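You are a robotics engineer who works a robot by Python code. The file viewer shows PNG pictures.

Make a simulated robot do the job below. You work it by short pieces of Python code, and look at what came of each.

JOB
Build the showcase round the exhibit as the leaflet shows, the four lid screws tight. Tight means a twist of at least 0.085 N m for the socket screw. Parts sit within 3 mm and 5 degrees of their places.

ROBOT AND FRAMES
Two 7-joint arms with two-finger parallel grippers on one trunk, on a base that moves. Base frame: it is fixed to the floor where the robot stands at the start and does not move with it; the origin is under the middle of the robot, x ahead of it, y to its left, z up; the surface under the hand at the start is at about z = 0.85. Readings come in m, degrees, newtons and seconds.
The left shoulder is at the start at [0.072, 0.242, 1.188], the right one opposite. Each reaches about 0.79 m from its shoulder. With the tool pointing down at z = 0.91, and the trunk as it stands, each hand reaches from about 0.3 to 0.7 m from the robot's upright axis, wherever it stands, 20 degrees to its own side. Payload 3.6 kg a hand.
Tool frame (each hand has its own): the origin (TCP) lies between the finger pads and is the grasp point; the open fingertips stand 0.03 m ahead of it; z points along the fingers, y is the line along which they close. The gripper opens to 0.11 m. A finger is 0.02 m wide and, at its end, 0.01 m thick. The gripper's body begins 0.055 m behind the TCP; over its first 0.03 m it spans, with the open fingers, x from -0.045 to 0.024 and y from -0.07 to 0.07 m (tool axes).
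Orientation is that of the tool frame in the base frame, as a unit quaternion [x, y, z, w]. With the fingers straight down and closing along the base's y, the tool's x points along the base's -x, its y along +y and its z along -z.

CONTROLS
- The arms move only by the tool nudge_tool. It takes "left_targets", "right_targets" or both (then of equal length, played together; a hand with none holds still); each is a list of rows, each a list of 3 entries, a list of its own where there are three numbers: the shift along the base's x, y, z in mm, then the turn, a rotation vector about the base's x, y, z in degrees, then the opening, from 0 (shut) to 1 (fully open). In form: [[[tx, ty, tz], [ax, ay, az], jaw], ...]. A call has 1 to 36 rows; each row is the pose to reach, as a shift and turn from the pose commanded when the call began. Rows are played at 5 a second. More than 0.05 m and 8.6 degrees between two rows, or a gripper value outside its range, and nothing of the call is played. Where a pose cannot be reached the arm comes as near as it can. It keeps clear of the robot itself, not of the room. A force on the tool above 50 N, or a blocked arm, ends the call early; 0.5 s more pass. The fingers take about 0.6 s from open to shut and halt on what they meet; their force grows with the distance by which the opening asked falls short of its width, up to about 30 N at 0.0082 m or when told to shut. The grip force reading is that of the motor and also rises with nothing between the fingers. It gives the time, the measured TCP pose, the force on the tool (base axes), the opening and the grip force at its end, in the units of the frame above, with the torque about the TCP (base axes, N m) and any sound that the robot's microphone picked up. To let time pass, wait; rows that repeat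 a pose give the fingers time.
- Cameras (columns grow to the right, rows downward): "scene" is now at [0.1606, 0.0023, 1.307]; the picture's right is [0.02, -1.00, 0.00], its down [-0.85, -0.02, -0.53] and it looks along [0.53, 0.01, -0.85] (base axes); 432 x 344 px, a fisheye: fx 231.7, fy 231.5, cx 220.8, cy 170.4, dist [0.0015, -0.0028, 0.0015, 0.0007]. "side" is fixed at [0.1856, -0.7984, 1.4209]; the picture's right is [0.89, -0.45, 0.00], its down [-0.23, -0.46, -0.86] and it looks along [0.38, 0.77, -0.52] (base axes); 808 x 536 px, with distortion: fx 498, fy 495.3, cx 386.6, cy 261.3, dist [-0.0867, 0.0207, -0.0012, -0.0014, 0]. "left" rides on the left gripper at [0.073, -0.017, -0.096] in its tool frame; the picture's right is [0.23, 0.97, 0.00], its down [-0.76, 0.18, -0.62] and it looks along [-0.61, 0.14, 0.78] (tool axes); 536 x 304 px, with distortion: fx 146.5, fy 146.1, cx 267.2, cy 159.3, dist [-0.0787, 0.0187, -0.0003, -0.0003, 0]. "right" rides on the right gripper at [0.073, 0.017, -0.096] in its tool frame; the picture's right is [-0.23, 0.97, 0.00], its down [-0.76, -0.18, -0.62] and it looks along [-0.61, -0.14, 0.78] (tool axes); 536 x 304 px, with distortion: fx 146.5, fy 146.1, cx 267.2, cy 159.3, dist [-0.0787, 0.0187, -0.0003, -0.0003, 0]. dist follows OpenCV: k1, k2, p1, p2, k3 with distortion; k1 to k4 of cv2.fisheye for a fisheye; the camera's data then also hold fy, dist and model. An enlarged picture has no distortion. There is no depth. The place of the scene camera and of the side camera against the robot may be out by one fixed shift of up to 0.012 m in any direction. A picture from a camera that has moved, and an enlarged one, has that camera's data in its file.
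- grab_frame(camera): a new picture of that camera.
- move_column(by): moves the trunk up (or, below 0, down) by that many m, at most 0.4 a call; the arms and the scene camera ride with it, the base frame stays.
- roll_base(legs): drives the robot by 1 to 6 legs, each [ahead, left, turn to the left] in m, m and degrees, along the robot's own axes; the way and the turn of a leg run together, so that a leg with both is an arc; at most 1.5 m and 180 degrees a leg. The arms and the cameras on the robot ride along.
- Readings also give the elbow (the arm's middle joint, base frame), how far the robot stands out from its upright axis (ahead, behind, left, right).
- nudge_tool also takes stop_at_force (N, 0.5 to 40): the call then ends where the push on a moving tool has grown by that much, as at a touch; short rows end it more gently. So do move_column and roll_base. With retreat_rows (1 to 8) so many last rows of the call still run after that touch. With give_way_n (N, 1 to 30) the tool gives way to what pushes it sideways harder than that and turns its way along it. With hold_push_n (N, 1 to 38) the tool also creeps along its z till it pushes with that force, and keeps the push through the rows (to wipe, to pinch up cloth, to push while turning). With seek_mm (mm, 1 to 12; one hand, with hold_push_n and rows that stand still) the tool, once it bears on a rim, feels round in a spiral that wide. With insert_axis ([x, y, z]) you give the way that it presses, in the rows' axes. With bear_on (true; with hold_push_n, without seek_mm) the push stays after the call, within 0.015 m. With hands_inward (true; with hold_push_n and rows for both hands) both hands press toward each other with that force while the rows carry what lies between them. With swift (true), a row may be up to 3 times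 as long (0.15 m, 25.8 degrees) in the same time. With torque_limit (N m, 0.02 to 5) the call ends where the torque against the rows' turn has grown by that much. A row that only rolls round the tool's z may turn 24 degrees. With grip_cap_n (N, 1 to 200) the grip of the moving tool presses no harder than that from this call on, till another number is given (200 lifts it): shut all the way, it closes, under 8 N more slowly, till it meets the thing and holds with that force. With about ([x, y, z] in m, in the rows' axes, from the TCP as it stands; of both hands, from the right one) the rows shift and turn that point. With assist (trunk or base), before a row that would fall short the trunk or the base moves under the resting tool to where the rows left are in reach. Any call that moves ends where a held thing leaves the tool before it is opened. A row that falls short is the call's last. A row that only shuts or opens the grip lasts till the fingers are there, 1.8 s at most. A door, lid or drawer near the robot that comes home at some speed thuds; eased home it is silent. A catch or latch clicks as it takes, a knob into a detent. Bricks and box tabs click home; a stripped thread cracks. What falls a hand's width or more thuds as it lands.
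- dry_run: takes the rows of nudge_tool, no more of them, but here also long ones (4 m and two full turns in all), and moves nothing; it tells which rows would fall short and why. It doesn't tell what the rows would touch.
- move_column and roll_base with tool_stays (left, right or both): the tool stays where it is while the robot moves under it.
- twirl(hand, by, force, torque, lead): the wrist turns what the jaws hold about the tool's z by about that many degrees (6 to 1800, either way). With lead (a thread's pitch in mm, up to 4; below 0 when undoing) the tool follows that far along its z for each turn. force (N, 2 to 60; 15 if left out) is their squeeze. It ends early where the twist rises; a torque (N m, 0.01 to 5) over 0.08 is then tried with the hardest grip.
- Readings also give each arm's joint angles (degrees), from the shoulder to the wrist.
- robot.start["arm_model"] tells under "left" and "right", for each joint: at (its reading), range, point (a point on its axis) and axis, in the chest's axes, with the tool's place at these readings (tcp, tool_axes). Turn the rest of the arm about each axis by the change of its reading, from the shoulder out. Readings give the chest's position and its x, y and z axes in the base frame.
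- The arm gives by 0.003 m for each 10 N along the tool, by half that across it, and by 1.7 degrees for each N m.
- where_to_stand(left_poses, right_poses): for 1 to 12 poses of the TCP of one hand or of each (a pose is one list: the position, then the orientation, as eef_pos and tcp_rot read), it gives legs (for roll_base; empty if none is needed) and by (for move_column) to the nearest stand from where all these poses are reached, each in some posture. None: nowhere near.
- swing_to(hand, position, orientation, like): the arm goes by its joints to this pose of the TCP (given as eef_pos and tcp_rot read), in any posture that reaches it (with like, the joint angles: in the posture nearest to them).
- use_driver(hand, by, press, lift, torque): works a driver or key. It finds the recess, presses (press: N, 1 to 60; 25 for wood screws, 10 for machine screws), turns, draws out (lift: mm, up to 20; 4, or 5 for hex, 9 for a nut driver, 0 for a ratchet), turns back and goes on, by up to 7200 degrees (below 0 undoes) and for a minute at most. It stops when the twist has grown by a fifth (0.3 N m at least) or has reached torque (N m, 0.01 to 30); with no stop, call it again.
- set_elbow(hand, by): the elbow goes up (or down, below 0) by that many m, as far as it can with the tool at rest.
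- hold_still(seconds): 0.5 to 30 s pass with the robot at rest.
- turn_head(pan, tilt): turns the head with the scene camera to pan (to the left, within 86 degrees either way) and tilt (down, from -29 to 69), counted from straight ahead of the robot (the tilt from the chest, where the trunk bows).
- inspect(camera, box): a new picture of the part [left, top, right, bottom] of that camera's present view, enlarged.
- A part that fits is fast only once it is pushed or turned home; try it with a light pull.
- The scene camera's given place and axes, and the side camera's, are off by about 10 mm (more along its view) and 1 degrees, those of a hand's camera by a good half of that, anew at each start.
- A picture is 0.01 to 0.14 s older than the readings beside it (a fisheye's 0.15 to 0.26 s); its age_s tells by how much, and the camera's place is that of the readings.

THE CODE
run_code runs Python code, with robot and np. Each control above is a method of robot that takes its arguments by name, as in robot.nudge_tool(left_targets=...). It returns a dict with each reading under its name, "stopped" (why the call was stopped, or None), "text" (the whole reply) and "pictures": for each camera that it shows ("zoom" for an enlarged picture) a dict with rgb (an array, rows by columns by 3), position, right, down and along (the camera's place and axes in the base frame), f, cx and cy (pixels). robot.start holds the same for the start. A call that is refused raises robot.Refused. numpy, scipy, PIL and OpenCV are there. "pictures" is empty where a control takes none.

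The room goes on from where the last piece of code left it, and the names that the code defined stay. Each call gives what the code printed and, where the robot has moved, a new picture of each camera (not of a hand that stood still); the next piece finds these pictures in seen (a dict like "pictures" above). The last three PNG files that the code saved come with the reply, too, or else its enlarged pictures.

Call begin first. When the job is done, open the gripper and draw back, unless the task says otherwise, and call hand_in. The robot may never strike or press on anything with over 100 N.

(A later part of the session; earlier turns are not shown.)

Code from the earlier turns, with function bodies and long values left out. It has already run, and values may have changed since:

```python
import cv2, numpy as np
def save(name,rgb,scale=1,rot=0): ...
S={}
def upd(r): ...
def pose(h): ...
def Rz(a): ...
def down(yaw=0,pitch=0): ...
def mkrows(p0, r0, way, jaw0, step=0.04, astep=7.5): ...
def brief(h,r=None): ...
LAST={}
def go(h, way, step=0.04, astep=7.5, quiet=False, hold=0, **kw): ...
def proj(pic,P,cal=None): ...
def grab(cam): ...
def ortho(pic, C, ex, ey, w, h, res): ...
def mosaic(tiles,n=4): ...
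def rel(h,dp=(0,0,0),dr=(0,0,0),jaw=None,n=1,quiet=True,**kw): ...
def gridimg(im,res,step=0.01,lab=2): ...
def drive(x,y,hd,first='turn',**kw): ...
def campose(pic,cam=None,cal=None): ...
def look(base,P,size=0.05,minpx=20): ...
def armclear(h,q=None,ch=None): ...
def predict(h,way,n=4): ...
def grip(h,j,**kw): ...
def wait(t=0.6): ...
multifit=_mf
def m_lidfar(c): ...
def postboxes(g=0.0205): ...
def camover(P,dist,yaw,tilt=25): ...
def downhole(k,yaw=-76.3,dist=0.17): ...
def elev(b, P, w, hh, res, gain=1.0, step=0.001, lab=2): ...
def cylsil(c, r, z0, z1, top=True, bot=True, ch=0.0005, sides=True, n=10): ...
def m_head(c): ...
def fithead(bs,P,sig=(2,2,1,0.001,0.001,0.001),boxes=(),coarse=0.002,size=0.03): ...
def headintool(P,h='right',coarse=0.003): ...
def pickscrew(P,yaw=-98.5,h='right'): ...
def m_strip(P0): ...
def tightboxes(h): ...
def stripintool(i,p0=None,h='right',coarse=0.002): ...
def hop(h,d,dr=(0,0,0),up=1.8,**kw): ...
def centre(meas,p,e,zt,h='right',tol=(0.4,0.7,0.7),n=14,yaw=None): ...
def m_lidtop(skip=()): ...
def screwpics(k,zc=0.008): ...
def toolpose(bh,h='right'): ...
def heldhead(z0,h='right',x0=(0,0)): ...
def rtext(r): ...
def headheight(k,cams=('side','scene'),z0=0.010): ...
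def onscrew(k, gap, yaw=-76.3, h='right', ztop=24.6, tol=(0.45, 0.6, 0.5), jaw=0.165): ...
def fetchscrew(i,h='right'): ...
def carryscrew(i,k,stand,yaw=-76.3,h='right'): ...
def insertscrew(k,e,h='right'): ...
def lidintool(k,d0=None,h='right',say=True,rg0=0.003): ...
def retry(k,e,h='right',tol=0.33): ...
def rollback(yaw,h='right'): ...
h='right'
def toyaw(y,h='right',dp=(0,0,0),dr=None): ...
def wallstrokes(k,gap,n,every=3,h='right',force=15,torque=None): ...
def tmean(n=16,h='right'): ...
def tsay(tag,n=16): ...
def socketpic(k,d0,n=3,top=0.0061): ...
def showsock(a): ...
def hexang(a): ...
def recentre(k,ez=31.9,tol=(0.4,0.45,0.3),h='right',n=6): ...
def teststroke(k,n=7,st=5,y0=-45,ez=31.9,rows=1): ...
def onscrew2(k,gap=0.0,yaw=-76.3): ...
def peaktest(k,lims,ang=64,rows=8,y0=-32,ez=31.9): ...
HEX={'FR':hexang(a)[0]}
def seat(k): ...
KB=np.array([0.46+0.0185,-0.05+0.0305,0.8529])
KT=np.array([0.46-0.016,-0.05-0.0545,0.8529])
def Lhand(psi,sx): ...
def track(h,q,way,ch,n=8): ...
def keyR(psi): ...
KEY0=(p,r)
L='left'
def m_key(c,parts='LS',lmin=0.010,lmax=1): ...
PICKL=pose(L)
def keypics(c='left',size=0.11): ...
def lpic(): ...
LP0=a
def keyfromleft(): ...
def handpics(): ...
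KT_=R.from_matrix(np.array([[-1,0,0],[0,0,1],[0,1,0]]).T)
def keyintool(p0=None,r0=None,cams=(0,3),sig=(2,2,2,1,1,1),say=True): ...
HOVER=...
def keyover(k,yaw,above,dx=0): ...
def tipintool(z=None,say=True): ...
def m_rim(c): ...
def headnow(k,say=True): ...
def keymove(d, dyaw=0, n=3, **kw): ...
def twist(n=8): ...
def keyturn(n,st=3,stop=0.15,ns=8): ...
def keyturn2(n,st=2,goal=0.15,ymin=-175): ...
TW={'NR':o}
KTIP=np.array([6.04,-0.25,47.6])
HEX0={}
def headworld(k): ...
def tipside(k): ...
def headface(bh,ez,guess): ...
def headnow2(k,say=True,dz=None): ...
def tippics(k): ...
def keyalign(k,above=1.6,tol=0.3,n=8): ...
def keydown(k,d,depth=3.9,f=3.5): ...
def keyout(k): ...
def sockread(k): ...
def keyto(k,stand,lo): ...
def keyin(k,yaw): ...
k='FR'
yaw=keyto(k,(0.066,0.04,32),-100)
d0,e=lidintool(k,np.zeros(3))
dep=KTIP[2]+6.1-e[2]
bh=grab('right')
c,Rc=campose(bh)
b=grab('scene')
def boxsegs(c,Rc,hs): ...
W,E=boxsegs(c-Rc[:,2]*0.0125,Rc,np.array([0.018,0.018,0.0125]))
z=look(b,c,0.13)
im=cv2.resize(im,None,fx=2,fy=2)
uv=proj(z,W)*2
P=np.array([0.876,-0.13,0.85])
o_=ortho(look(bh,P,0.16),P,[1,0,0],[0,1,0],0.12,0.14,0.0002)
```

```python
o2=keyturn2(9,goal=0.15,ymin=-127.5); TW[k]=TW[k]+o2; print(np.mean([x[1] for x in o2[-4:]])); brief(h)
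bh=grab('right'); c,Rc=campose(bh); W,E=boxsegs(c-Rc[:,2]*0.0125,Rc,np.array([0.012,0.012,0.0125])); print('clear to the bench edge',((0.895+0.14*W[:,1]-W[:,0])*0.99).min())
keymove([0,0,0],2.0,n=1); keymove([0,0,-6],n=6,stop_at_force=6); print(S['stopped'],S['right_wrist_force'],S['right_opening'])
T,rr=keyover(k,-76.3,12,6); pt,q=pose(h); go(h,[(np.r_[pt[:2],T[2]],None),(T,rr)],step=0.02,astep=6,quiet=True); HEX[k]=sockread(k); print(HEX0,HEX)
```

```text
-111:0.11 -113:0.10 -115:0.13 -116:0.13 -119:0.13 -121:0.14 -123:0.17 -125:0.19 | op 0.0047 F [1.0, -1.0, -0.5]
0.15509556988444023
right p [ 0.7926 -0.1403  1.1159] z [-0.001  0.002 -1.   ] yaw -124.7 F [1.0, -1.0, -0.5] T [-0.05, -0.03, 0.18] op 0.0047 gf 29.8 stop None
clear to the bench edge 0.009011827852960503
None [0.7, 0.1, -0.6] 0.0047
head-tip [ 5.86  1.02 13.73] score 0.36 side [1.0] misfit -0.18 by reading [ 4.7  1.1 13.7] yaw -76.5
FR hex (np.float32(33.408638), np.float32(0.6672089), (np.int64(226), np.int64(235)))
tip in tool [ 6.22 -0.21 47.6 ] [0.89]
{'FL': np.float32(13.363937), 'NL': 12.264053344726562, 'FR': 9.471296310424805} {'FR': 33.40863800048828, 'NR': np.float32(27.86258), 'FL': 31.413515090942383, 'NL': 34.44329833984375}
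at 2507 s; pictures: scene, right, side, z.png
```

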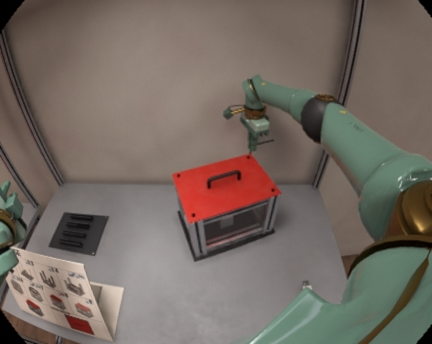

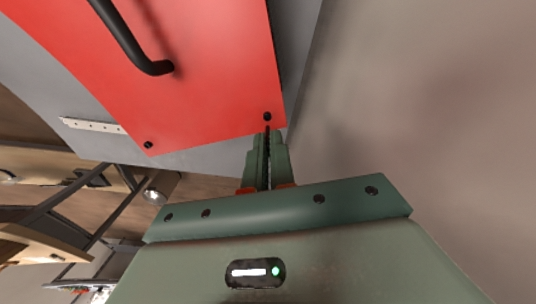

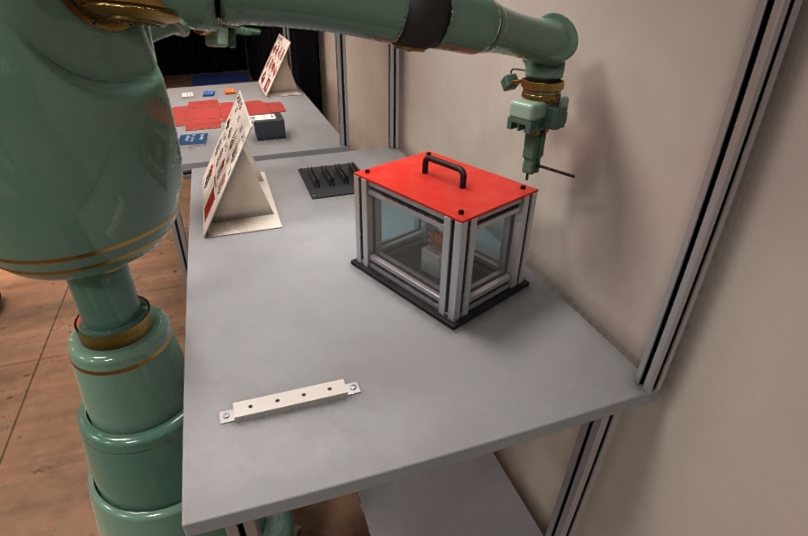

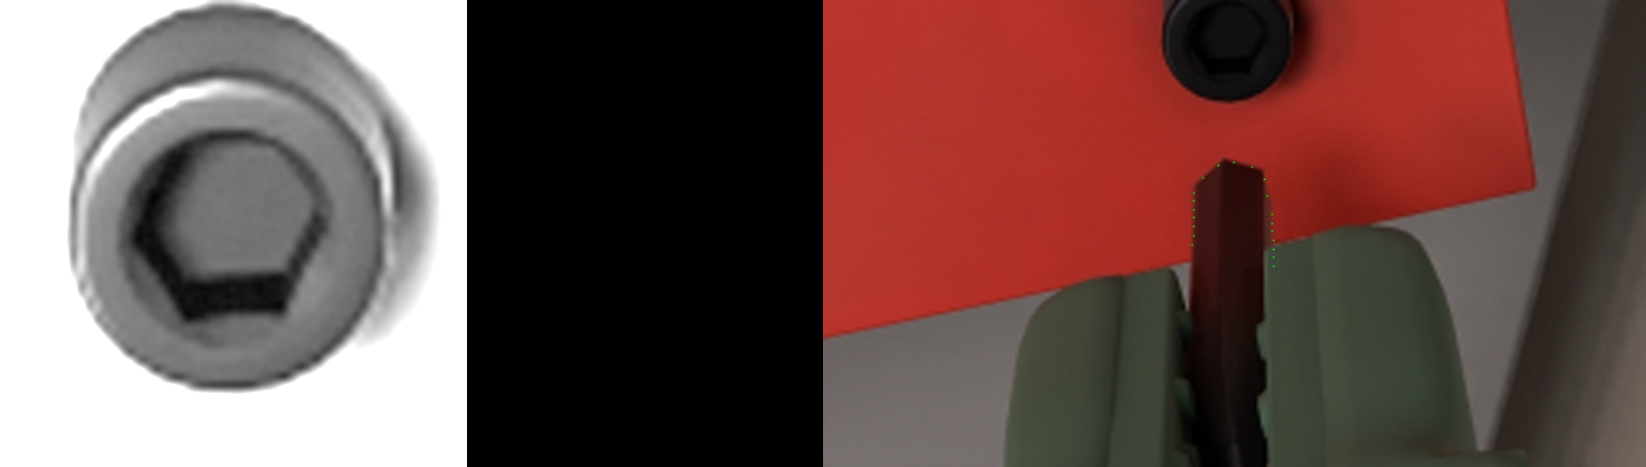

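```python
k='NR'; prev=HEX[k]; yaw=keyto(k,(0.066,0.055,26),-100); print('before',prev)
def keyin2(k,yaw):
    dz=keyin(k,yaw)
    for j in range(3):
        d0,e=lidintool(k,np.zeros(3)); dep=KTIP[2]+6.1-e[2]; print('depth',dep)
        if dep>3.0: break
        d=headnow2(k,dz=-dep); keymove([d[0]*0.5,d[1],-0.2],n=2); keymove([0,0,4.0-dep],n=10,stop_at_force=5)
    return dep
dep=keyin2(k,yaw)
if dep>3.0:
    o=keyturn2(8,goal=0.135,ymin=-130); HEX[k]=keyout(k)
```

```text
base [0.0657, 0.0557, 25.6] None
right p [ 0.6338 -0.1863  1.1306] z [-0.001  0.006 -1.   ] yaw -76.4 F [0.0, 0.1, 0.5] T [0.0, -0.02, -0.02] op 0.0047 gf 29.6 stop None
[73.3, 74.7, -88.2, 94.0, -122.0, 89.5, -84.1] [] [ 0.63061411 -0.17509531  1.07188405]
head-tip [ 7.14  0.08 11.59] score 0.39 side [1.0] misfit -0.20 by reading [ 5.3 -0.2 11.2] yaw -76.4
NR hex (np.float32(28.539642), np.float32(0.7781766), (np.int64(229), np.int64(234)))
tip in tool [ 6.25 -0.22 47.6 ] [0.89]
yaw -61.460357666015625
before 27.86258
head-tip [ 7.14  0.08 11.59] score 0.38 side [1.0] misfit -0.20 by reading [ 5.3 -0.2 11.2] yaw -76.4
head-tip [-0.7  -0.36  7.14] score 0.34 side [1.0] misfit -0.27 by reading [-0.9  0.3  6.7] yaw -61.4
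head-tip [ 0.72 -0.27  2.25] score 0.34 side [1.0] misfit -0.26 by reading [0.4 0.6 1.9] yaw -61.6
head-tip [-0.17  0.2   2.06] score 0.33 side [1.0] misfit -0.32 by reading [-1.4 -0.5  1.5] yaw -61.6
stop F [0.05, -0.71, 0.99] in by 1.04 (from the readings)
head-tip [-0.27  0.01 -1.04] score 0.31 side None misfit nan by reading [-0.7 -0.2 -1.6] yaw -61.6
hole in tool [ 5.27  0.52 52.87] axis [-0.21  0.01] n 68 in 1.00
depth 0.83300668978017
head-tip [-0.37  0.01 -0.83] score 0.30 side None misfit nan by reading [-0.7 -0.2 -1.6] yaw -61.6
hole in tool [ 5.64  0.35 50.22] axis [-0.25  0.17] n 69 in 0.97
depth 3.4825177323954506
-63:-0.01 -65:0.01 -67:0.01 -69:0.12 -71:0.19 -73:0.15 -75:0.16 | op 0.0047 F [2.0, -0.2, 2.6]
None [-0.1, -0.2, -0.7] 0.0047
head-tip [ 7.5  -0.85 13.8 ] score 0.40 side [1.0] misfit -0.18 by reading [ 5.9 -0.7 13.5] yaw -75.9
NR hex (np.float32(23.787949), np.float32(0.7208842), (np.int64(230), np.int64(235)))
tip in tool [ 6.22 -0.18 47.6 ] [0.89]
at 2530 s; pictures: scene, right, left, side, z.png
```

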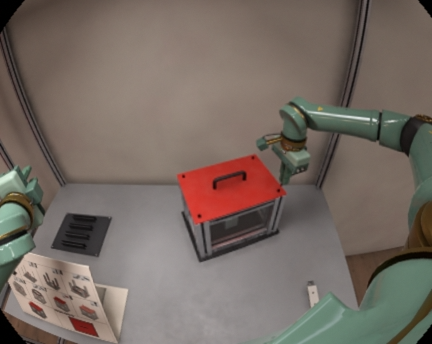

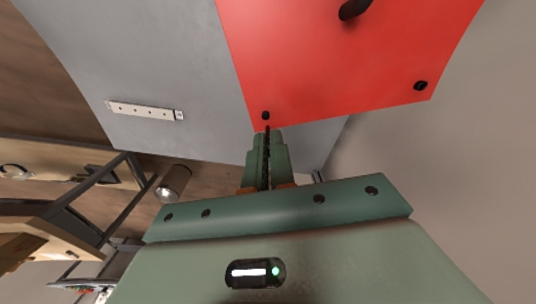

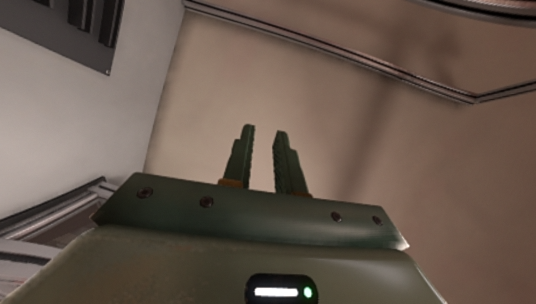

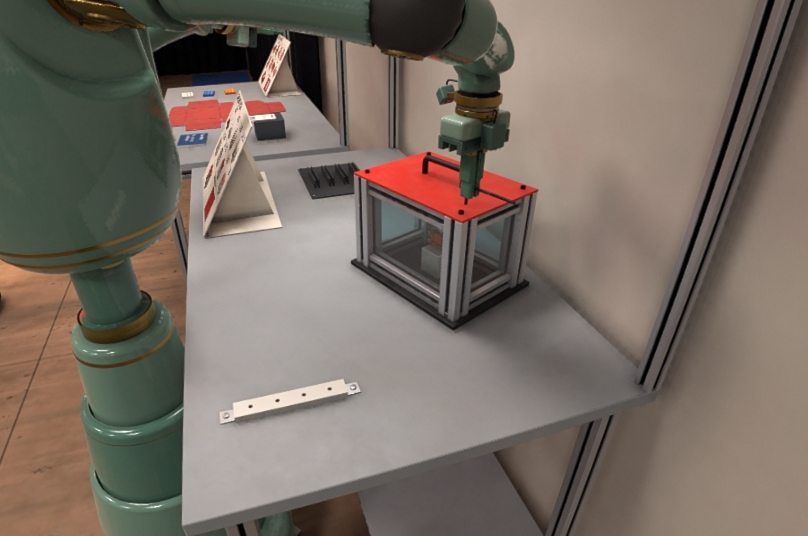

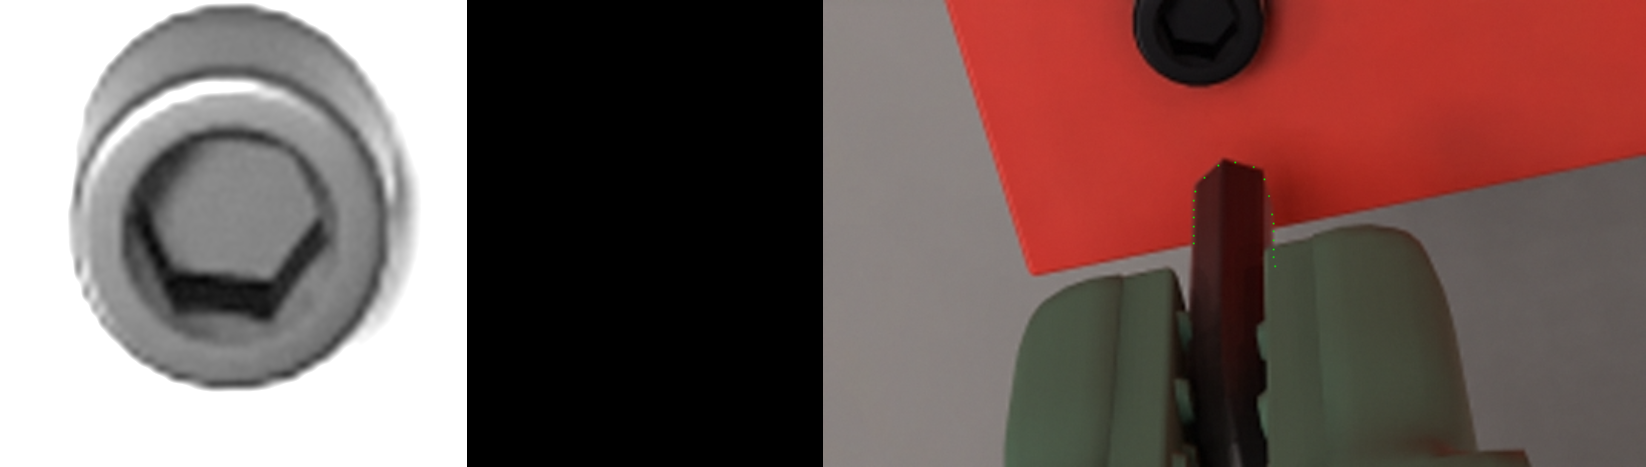

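```python
pt,q=pose(h); go(h,[(np.r_[pt[:2],1.22],None),((0.58,0.10,1.22),down(-70))],step=0.03)
drive(0.03,0.037,-25.2,first='move'); upd(robot.turn_head(pan=5,tilt=55)); brief(h); brief(L); print(HOVER, S['chest position'])
pL,rL=HOVER['L']; pR,rR=HOVER['R']; back=pL-rL.apply([0,0,0.04])
pl,ql=pose(L); way=[((0.45,-0.05,1.27),ql),((0.375,-0.10,1.19),rL),(back,rL)]
predict(L,way); p0,r0=pose(L); print(robot.dry_run(left_targets=mkrows(p0,r0,[(w[0],w[1],0.18) for w in way],0.18,0.03,7))['text'][:600])
```

```text
right p [0.5787 0.1003 1.2189] z [-0.003  0.002 -1.   ] yaw -70.4 F [-0.1, -0.6, -0.3] T [0.0, -0.02, -0.02] op 0.0047 gf 30.1 stop None
base [0.0342, 0.0357, -24.7] None
right p [ 0.3904 -0.3314  1.2202] z [ 0.001 -0.002 -1.   ] yaw -121.2 F [0.0, -0.5, -0.2] T [0.03, 0.0, -0.02] op 0.0047 gf 30.3 stop None
left p [ 0.5913 -0.065   1.3213] z [ 0.872 -0.452 -0.188] yaw -108.4 F [0.7, -0.3, 0.0] T [0.0, 0.03, 0.02] op 0.0194 gf 0.0 stop None
{'L': (array([ 0.3911, -0.1599,  1.131 ]), Rotation.from_matrix(array([[ 0.70613419, -0.00522553,  0.70805875],
                            [ 0.70805875, -0.00216863, -0.7061502 ],
                            [ 0.00522553,  0.999984  ,  0.00216863]]))), 'R': (array([ 0.4571, -0.1321,  1.145 ]), Rotation.from_matrix(array([[ 0.70484685,  0.70933403,  0.00601292],
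                            [ 0.7090819 , -0.70478282,  0.02200067],
                            [ 0.01984362, -0.01124345, -0.99973987]]))), 'qL': [57.4, 15.5, -114.9, 104.3, -12.8, -102.2, 51.2], 'qR': [74.6, 3.9, -83.4, 73.0, -141.5, 108.4, -36.9], 'base': [0.0284, 0.0348, -25.3], 'chest': [0.0344, 0.0352, 1.4275]} [0.0364, 0.0333, 1.4294]
[ 0.45 -0.05  1.27] [  34.   30.  -65.  137.    5. -108.   10.] err 0.0000 ('upper', 'leaf0', 0.038)
[ 0.375 -0.1    1.19 ] [ 36.  31. -90. 125. -29. -86.  21.] err 0.0000 ('upper', 'leaf0', 0.035)
[ 0.363 -0.132  1.131] [ 33.  23. -93. 110. -37. -83.  28.] err 0.0000 ('upper', 'leaf0', 0.037)
every row is in reach
at 2538 s; pictures: scene, right, left, side
```

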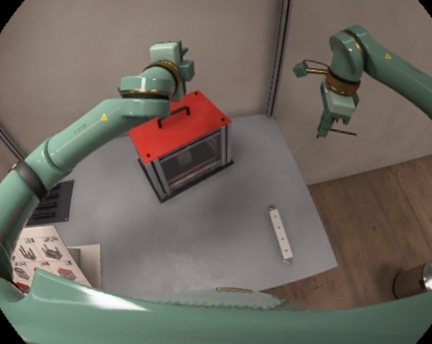

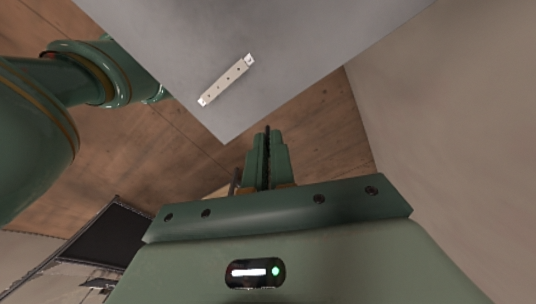

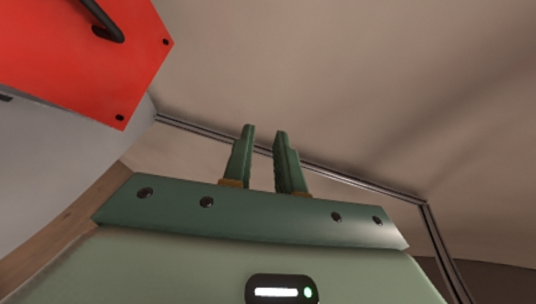

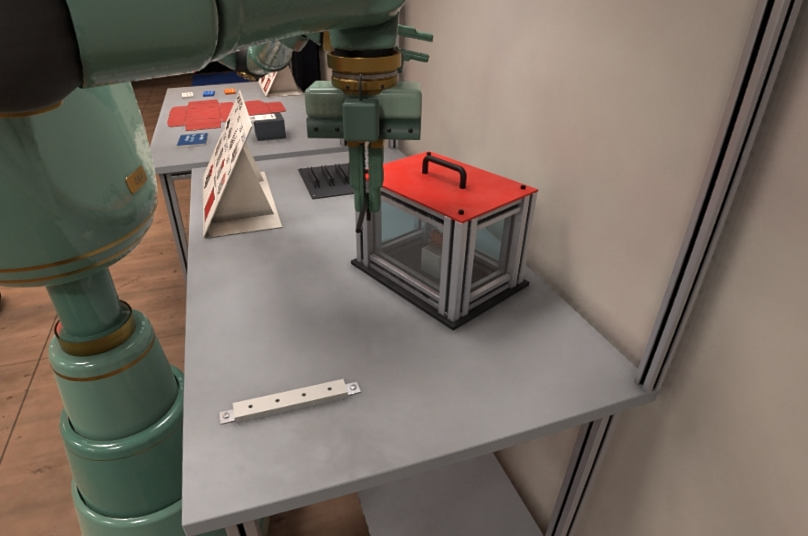

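```python
print(S['left_elbow']); r=upd(robot.set_elbow(hand='left',by=0.07)); print(rtext(r),S['left_elbow'],S['left_joint angles'])
pl,ql=pose(L); way=[((0.47,-0.12,1.28),Rz(-10)*ql),((0.385,-0.14,1.20),rL),(back,rL)]
predict(L,way)
```

```text
[0.4194, 0.2967, 1.2714]
[] [0.4466, 0.3073, 1.3374] [67.9, 40.1, -77.4, 118.2, 22.2, -88.4, 18.5]
[ 0.47 -0.12  1.28] [ 60.  30. -83. 127.  16. -99.  22.] err 0.0000 ('upper', 'leaf0', 0.122)
[ 0.385 -0.14   1.2  ] [ 50.  24. -99. 120. -17. -95.  30.] err 0.0000 ('upper', 'leaf0', 0.083)
[ 0.363 -0.132  1.131] [  42.   22. -103.  110.  -28.  -94.   37.] err 0.0000 ('upper', 'leaf0', 0.064)
at 2539 s; pictures: scene, side
```

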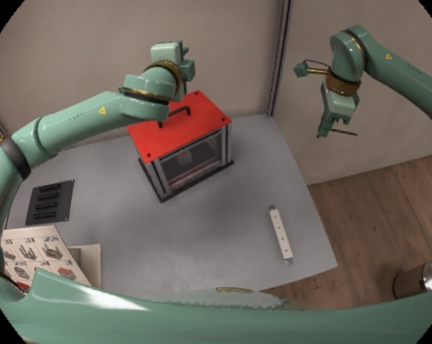

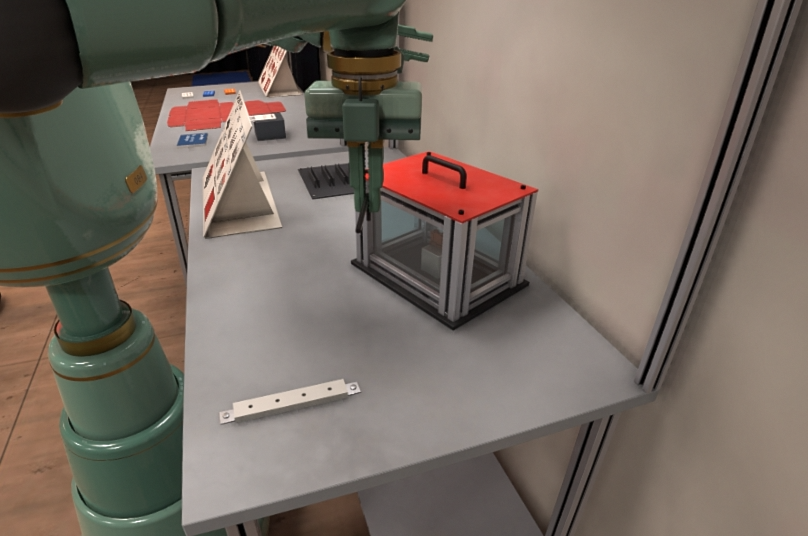

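```python
go(L,[(way[0][0],way[0][1],0.18),way[1]],step=0.025,astep=6); print(S['left_elbow'],armclear(L),rtext(LAST['r']))
r=upd(robot.set_elbow(hand='left',by=0.03)); print(S['left_elbow'])
go(L,[way[2]],step=0.02); print(S['left_elbow'],S['left_joint angles'],armclear(L),rtext(LAST['r']))
off=rL.apply([0,0,0.03])
go(h,[(pR+off+[0.01,-0.03,0.07],rR),(pR+off,rR)],step=0.02,astep=5); go(h,[(pR,rR)],step=0.008,stop_at_force=3); print(rtext(LAST['r']))
def keyfromright():
    pt,q=pose('right'); return pt+q.apply((KTIP-[0,0,33])/1000), q*KT_
def givepics():
    kb,kq=keyfromright(); s=grab('side'); b=grab('scene'); bl=grab('left'); C=kb+kq.apply([0.065,0,0])
    ps=[look(s,C,0.08),look(b,C,0.09),look(bl,C,0.09)]
    save('z',mosaic([cv2.resize(x['rgb'],(800,480)) for x in ps]+[cv2.resize(lpic().astype(np.uint8),(800,480))],2))
    pt,q=pose('left'); print('long arm in left tool',np.round(q.inv().apply(kb+kq.apply([0.070,0,0])-pt)*1000,1),np.round(q.inv().apply(kq.apply([1,0,0])),3))
givepics()
```

```text
left p [ 0.3834 -0.1405  1.1996] z [ 0.706 -0.708  0.001] yaw 126.5 F [-0.2, -0.6, 0.3] T [0.01, 0.03, -0.06] op 0.0194 gf 0.2 stop None
[0.4001, 0.2395, 1.2331] [('upper', 'leaf0', 0.086), ('fore', 'leaf0', 0.096), ('wrist', 'NL', 0.254)] []
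[0.4232, 0.2191, 1.2682]
left p [ 0.3616 -0.1328  1.1308] z [ 0.71  -0.704 -0.   ] yaw 139.2 F [-0.3, -0.2, 0.1] T [0.0, 0.02, 0.0] op 0.0194 gf 0.1 stop None
[0.3938, 0.2171, 1.2282] [51.9, 18.3, -114.3, 110.0, -16.7, -105.8, 48.6] [('upper', 'leaf0', 0.102), ('fore', 'leaf0', 0.112), ('wrist', 'NL', 0.25)] []
right p [ 0.4775 -0.1551  1.1454] z [ 0.004  0.021 -1.   ] yaw -134.7 F [-0.7, -0.8, 0.8] T [-0.01, -0.02, -0.01] op 0.0047 gf 29.7 stop None
right p [ 0.4577 -0.1301  1.1453] z [ 0.004  0.021 -1.   ] yaw -134.7 F [0.8, 0.1, -0.6] T [0.01, 0.02, -0.03] op 0.0047 gf 30.1 stop None
[]
long arm in left tool [ 6.2 -3.3 66.9] [-1.    -0.015  0.   ]
at 2549 s; pictures: scene, right, left, side, z.png
```

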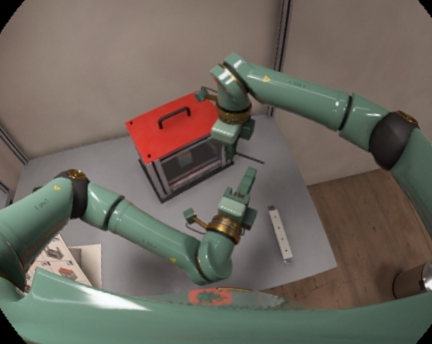

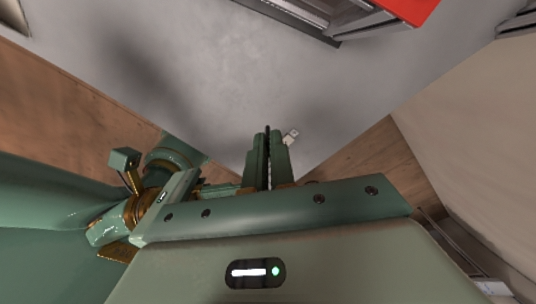

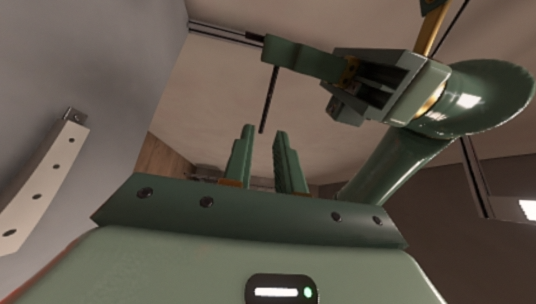

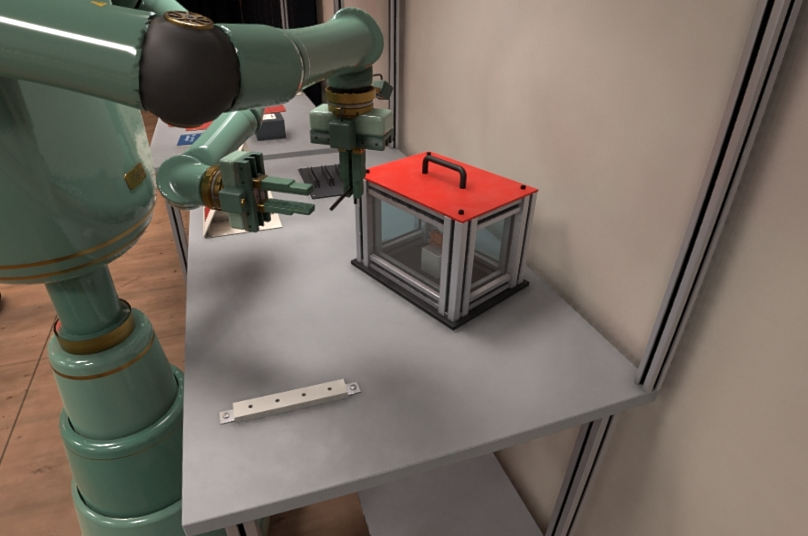

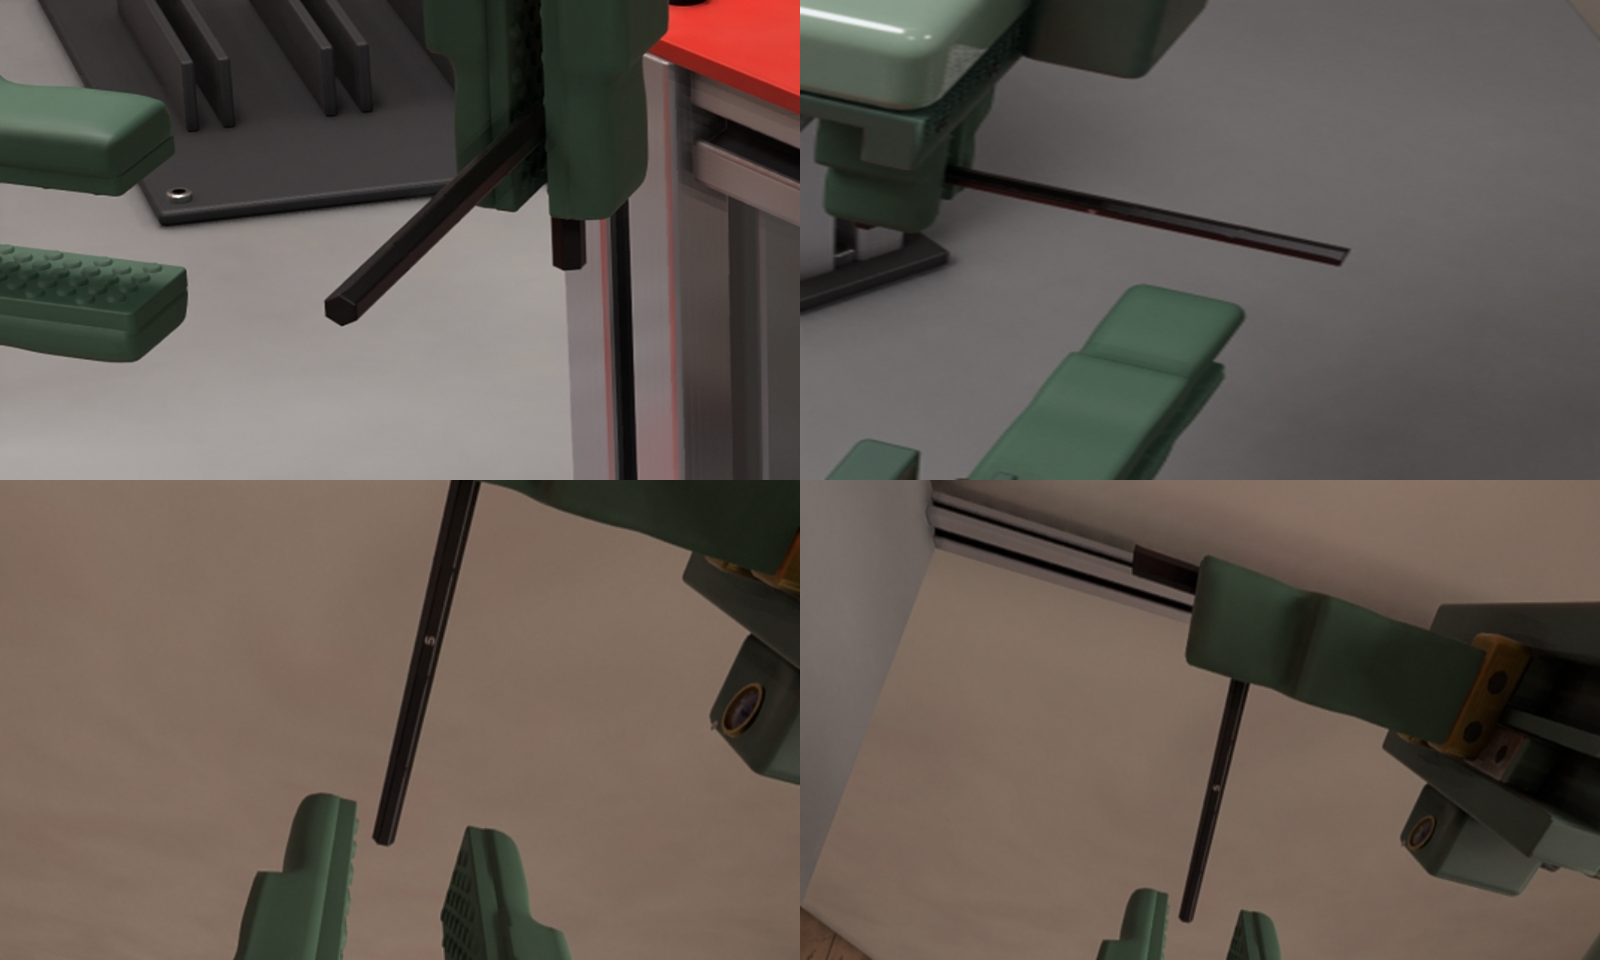

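```python
ql=pose(L)[1]; rel(L,ql.apply([2.5,-1.5,39.5]),n=10,stop_at_force=2.5); brief(L); givepics()
a=lpic(); s=grab('side'); kb,kq=keyfromright()
ov=np.stack([a.mean(2),LP0.mean(2),LP0.mean(2)],2); 
save('y',mosaic([cv2.resize(np.clip(ov*1.6,0,255).astype(np.uint8),None,fx=2,fy=2),cv2.resize(look(s,kb+kq.apply([0.075,0,0]),0.04)['rgb'],(916,608))],2))
```

```text
left p [ 0.3924 -0.1581  1.1298] z [ 0.71  -0.704 -0.   ] yaw 139.2 F [0.1, -0.2, -0.2] T [-0.02, -0.02, 0.03] op 0.0194 gf 0.0 stop None
long arm in left tool [ 2.  -0.6 25.9] [-1.    -0.015  0.002]
at 2551 s; pictures: scene, left, side, z.png
```

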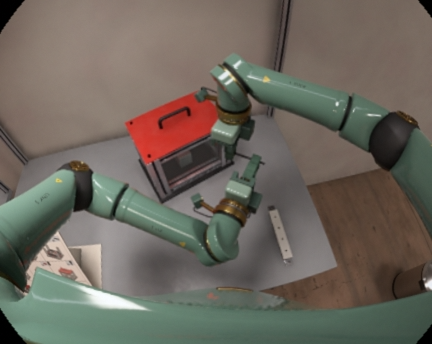

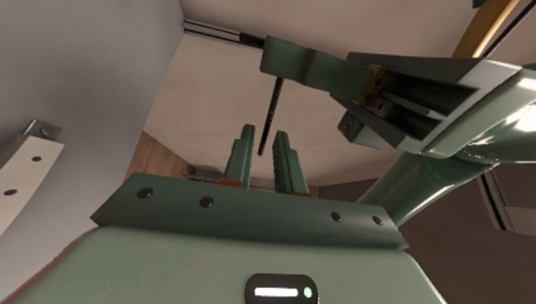

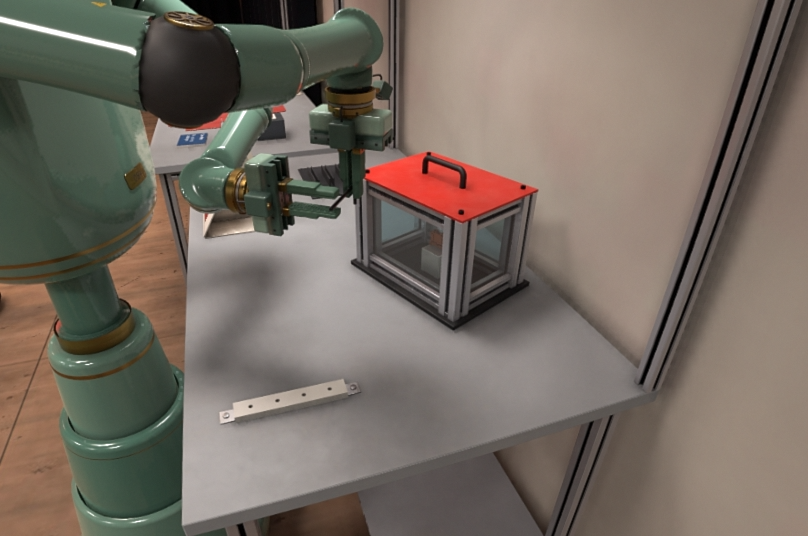

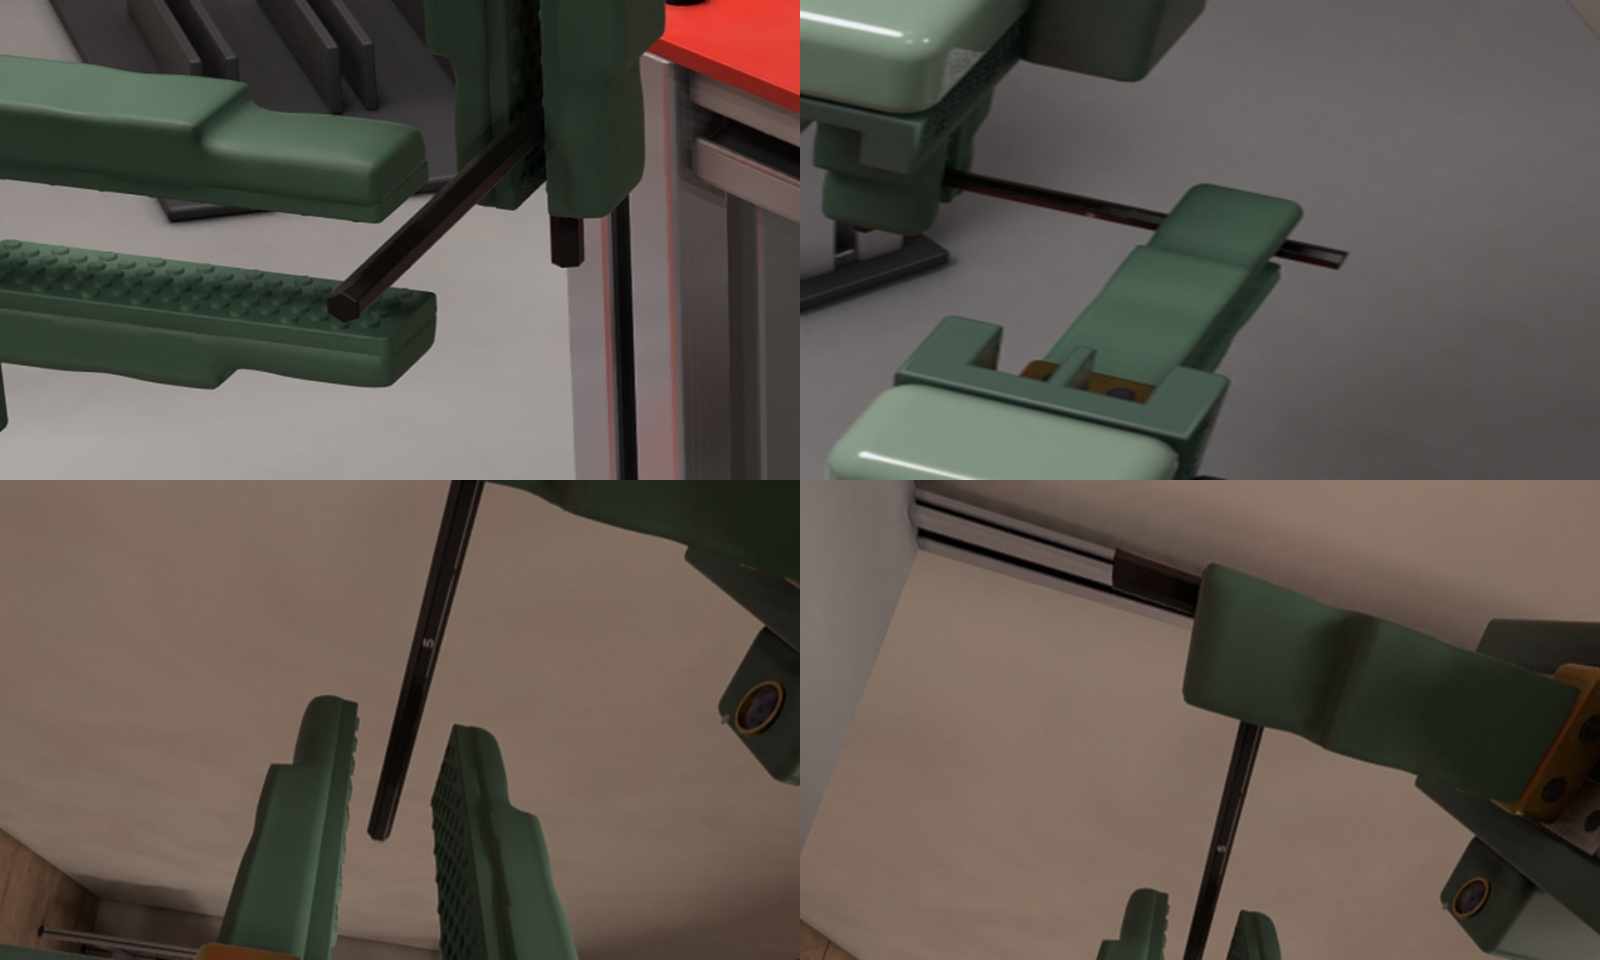

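```python
ql=pose(L)[1]; rel(L,ql.apply([0,-0.3,-1.0]),n=2)
grip(L,0.075); grip(L,0); wait(1); print(S['left_mean force'],S['right_mean force'],S['left_opening'],S['left_grasp_force'])
assert 0.003<S['left_opening']<0.0056 and S['left_grasp_force']>25
grip(h,0.2); wait(1); rel(h,(0,0,40),n=5); brief(L)
a=lpic(); s=grab('side'); pt,q=pose(L)
ov=np.stack([a.mean(2),LP0.mean(2),LP0.mean(2)],2); 
save('y',mosaic([cv2.resize(np.clip(ov*1.6,0,255).astype(np.uint8),None,fx=2,fy=2),cv2.resize(look(s,pt+q.apply([0.01,0,0.028]),0.06)['rgb'],(916,608))],2))
```

```text
left p [ 0.3908 -0.1577  1.1294] z [ 0.711 -0.703 -0.005] yaw 157.7 F [0.2, 0.3, -0.6] T [0.0, 0.01, -0.03] op 0.0087 gf 0.2 stop None
left p [ 0.391  -0.158   1.1305] z [ 0.711 -0.703 -0.004] yaw 150.5 F [0.0, -0.3, -0.4] T [0.04, -0.02, -0.01] op 0.0049 gf 29.5 stop None
[-0.83, -0.29, -0.09] [1.07, 0.27, 0.24] 0.0049 29.7
right p [ 0.4572 -0.1317  1.1447] z [ 0.004  0.021 -1.   ] yaw -134.5 F [0.6, -0.8, -0.1] T [0.02, 0.0, 0.03] op 0.0226 gf 0.2 stop None
left p [ 0.3908 -0.1578  1.1301] z [ 0.711 -0.703 -0.005] yaw 157.7 F [-1.2, 0.9, -0.4] T [0.03, -0.01, -0.01] op 0.0049 gf 30.2 stop None
at 2558 s; pictures: scene, right, left, side
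```

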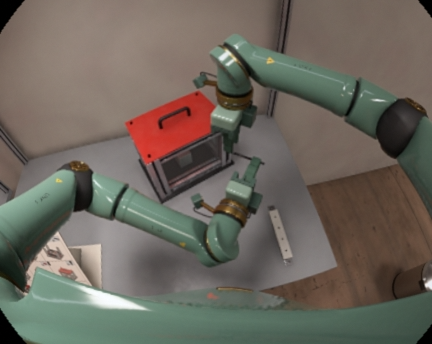

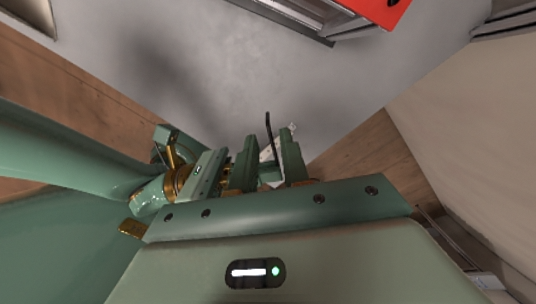

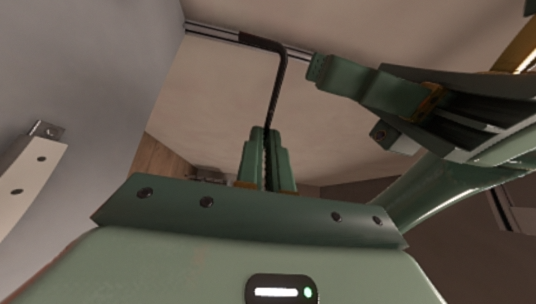

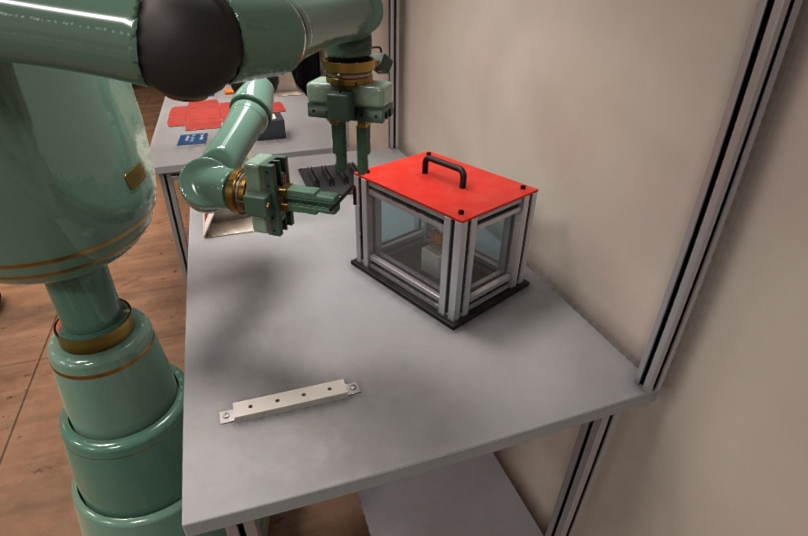

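```python
go(h,[((0.457,-0.133,1.24),down(-135),0.25),((0.49,-0.22,1.25),None),((0.30,-0.40,1.25),down(-130)),((0.20,-0.45,1.25),down(-128))],step=0.035)
pP,rP=PICKL; way=[((0.4412,-0.105,1.085),rP)]; predict(L,way)
go(L,way,step=0.012,astep=4); print(S['left_joint angles'],S['left_elbow'],rtext(LAST['r']))
upd(robot.move_column(by=1.36-S['chest position'][2])); brief(L)
predict(L,[(pP+[0,0,0.05],rP),(pP+[0,0,0.008],rP)])
go(L,[(pP+[0,0,0.05],rP)],step=0.02); go(L,[(pP+[0,0,0.008],rP)],step=0.008,stop_at_force=3); print(armclear(L))
save('z',mosaic(keypics(),2))
```

```text
right p [ 0.2013 -0.4511  1.2487] z [ 0.004 -0.    -1.   ] yaw -128.6 F [-0.7, 0.0, -0.8] T [0.0, 0.0, -0.01] op 0.0273 gf 0.1 stop None
[ 0.441 -0.105  1.085] [  62.   16.  -80.   86.   97. -108.   14.] err 0.0000 ('upper', 'leaf0', 0.116)
left p [ 0.443  -0.1052  1.085 ] z [ 0.001 -0.002 -1.   ] yaw -112.2 F [0.4, 0.1, -0.2] T [-0.03, 0.02, 0.01] op 0.0049 gf 30.5 stop None
[67.0, 16.3, -86.8, 85.5, 99.1, -102.1, 13.7] [0.4373, 0.1815, 1.3118] []
left p [ 0.4416 -0.1044  1.0087] z [ 0.004 -0.002 -1.   ] yaw -112.4 F [0.1, 0.3, 0.1] T [-0.03, -0.01, -0.02] op 0.0049 gf 29.8 stop None
[ 0.45  -0.085  0.93 ] [ 62.  17. -92.  80.  89. -90.   5.] err 0.0000 ('fore', 'NL', 0.088)
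[ 0.45  -0.085  0.888] [ 58.  15. -92.  72.  85. -84.  -0.] err 0.0000 ('fore', 'NL', 0.078)
left p [ 0.4503 -0.0864  0.9291] z [ 0.003 -0.005 -1.   ] yaw -112.4 F [0.1, -0.3, -0.9] T [0.0, 0.04, 0.02] op 0.0049 gf 29.9 stop None
left p [ 0.4506 -0.0846  0.889 ] z [ 0.006  0.006 -1.   ] yaw -112.8 F [-0.7, -0.2, 0.0] T [0.02, 0.0, 0.01] op 0.0049 gf 30.2 stop None
[('upper', 'leaf0', 0.107), ('fore', 'NL', 0.079), ('wrist', 'NL', 0.124)]
at 2573 s; pictures: scene, right, left, side, z.png
```

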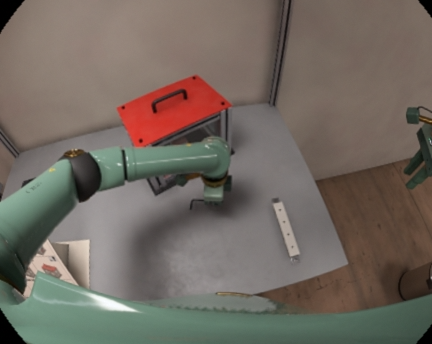

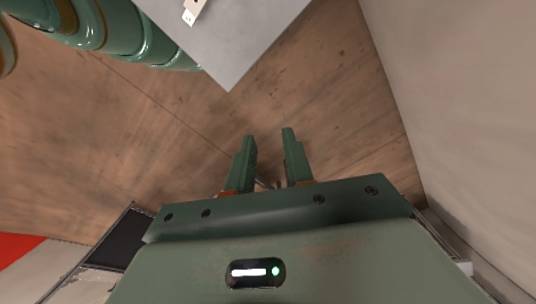

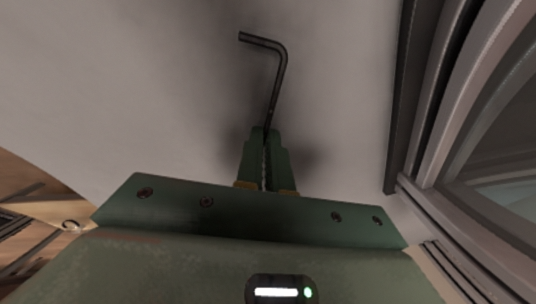

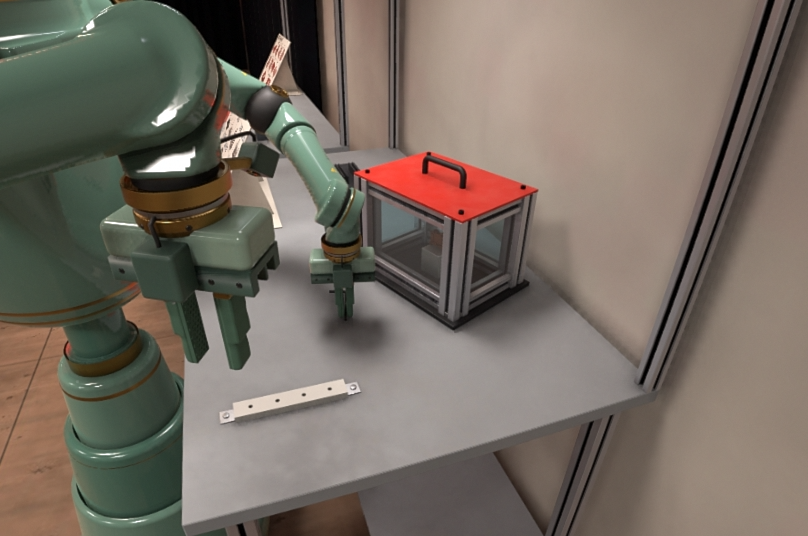

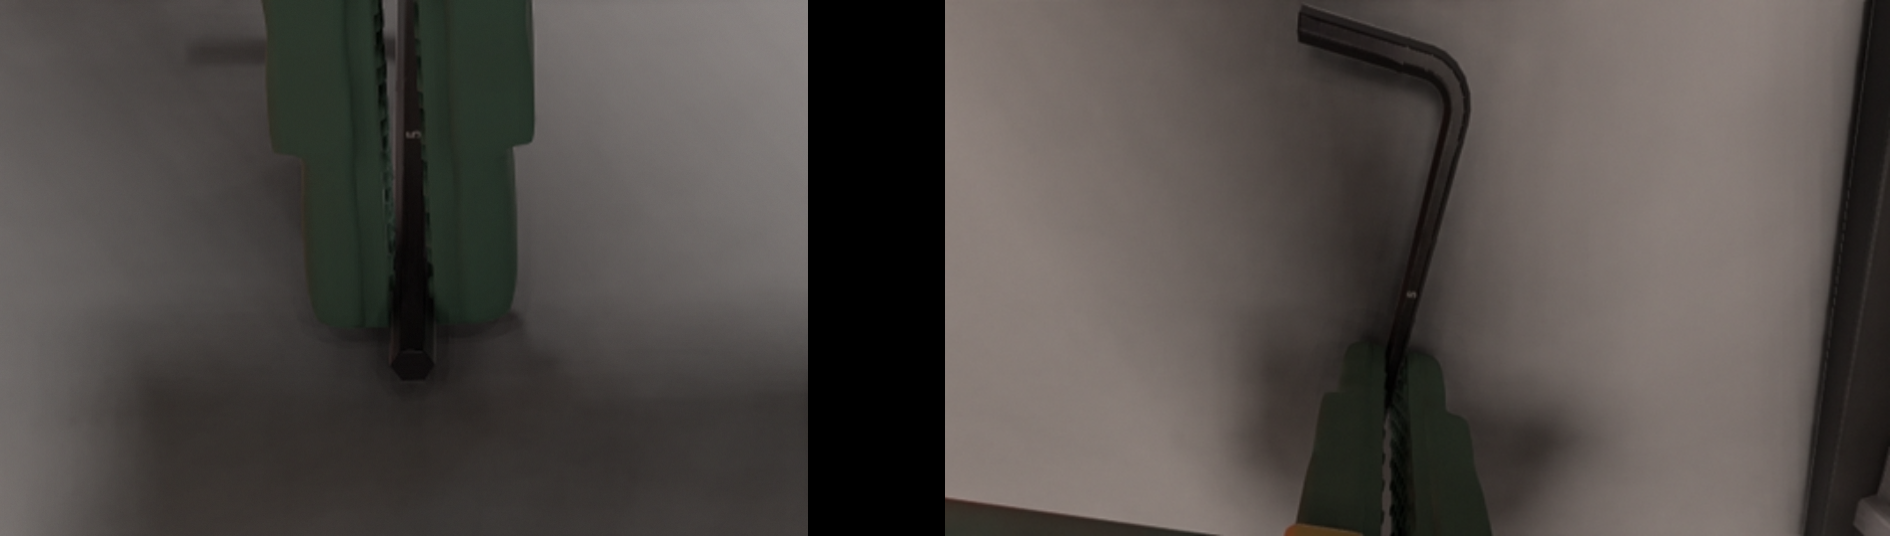

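```python
rel(L,(0,0,-11),n=20,stop_at_force=2.5); brief(L)
assert pose(L)[0][2]<0.8825
grip(L,0.17); print(rtext(LAST['r'])); rel(L,(0,0,40),n=5)
pt,q=pose(L); go(L,[(pt+[-0.01,0.01,0.10],None)],step=0.03); upd(robot.move_column(by=1.43-S['chest position'][2]))
s=grab('side'); pic=look(s,(KB+KT)/2+[0,0.01,0],0.12)
p,r=multifit([pic],m_key,KEY0[0],KEY0[1],[np.zeros(3),np.array([0.001,-0.002,0]),np.array([-0.001,-0.002,0])],sig=(2,2,0.01,0.01,0.01,2),rng=(0.002,0.001,0.0006),step=0.001)
print('key off by',np.round((p-KEY0[0])*1000,1),np.round((r*KEY0[1].inv()).as_rotvec(degrees=True),1),LAST['fitq']); save('z',LAST['ims'][0]); brief(L)
```

```text
left p [ 0.4506 -0.0839  0.8803] z [ 0.004  0.005 -1.   ] yaw -112.8 F [0.3, 0.0, 1.4] T [-0.07, 0.03, 0.01] op 0.0049 gf 30.0 stop stopped in row 18 (left hand): the force on the tool changed by as much as was asked; the commanded pose now lies on the row's line, as far along as the tool got
left p [ 0.4505 -0.0841  0.8799] z [ 0.015  0.003 -1.   ] yaw -113.0 F [-0.9, -0.9, 0.3] T [-0.01, 0.03, 0.02] op 0.0187 gf 0.1 stop None
[]
left p [ 0.4408 -0.0749  1.0207] z [ 0.015  0.003 -1.   ] yaw -113.0 F [0.0, -0.3, -0.2] T [-0.01, 0.0, -0.02] op 0.0187 gf 0.0 stop None
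key off by [-0.9  0.5  0. ] [ 0. -0. -0.] [1.0]
left p [ 0.4411 -0.0743  1.0908] z [ 0.011  0.005 -1.   ] yaw -112.8 F [0.2, 0.2, -0.2] T [-0.01, 0.0, 0.01] op 0.0187 gf 0.1 stop None
at 2581 s; pictures: scene, right, left, side, z.png
```

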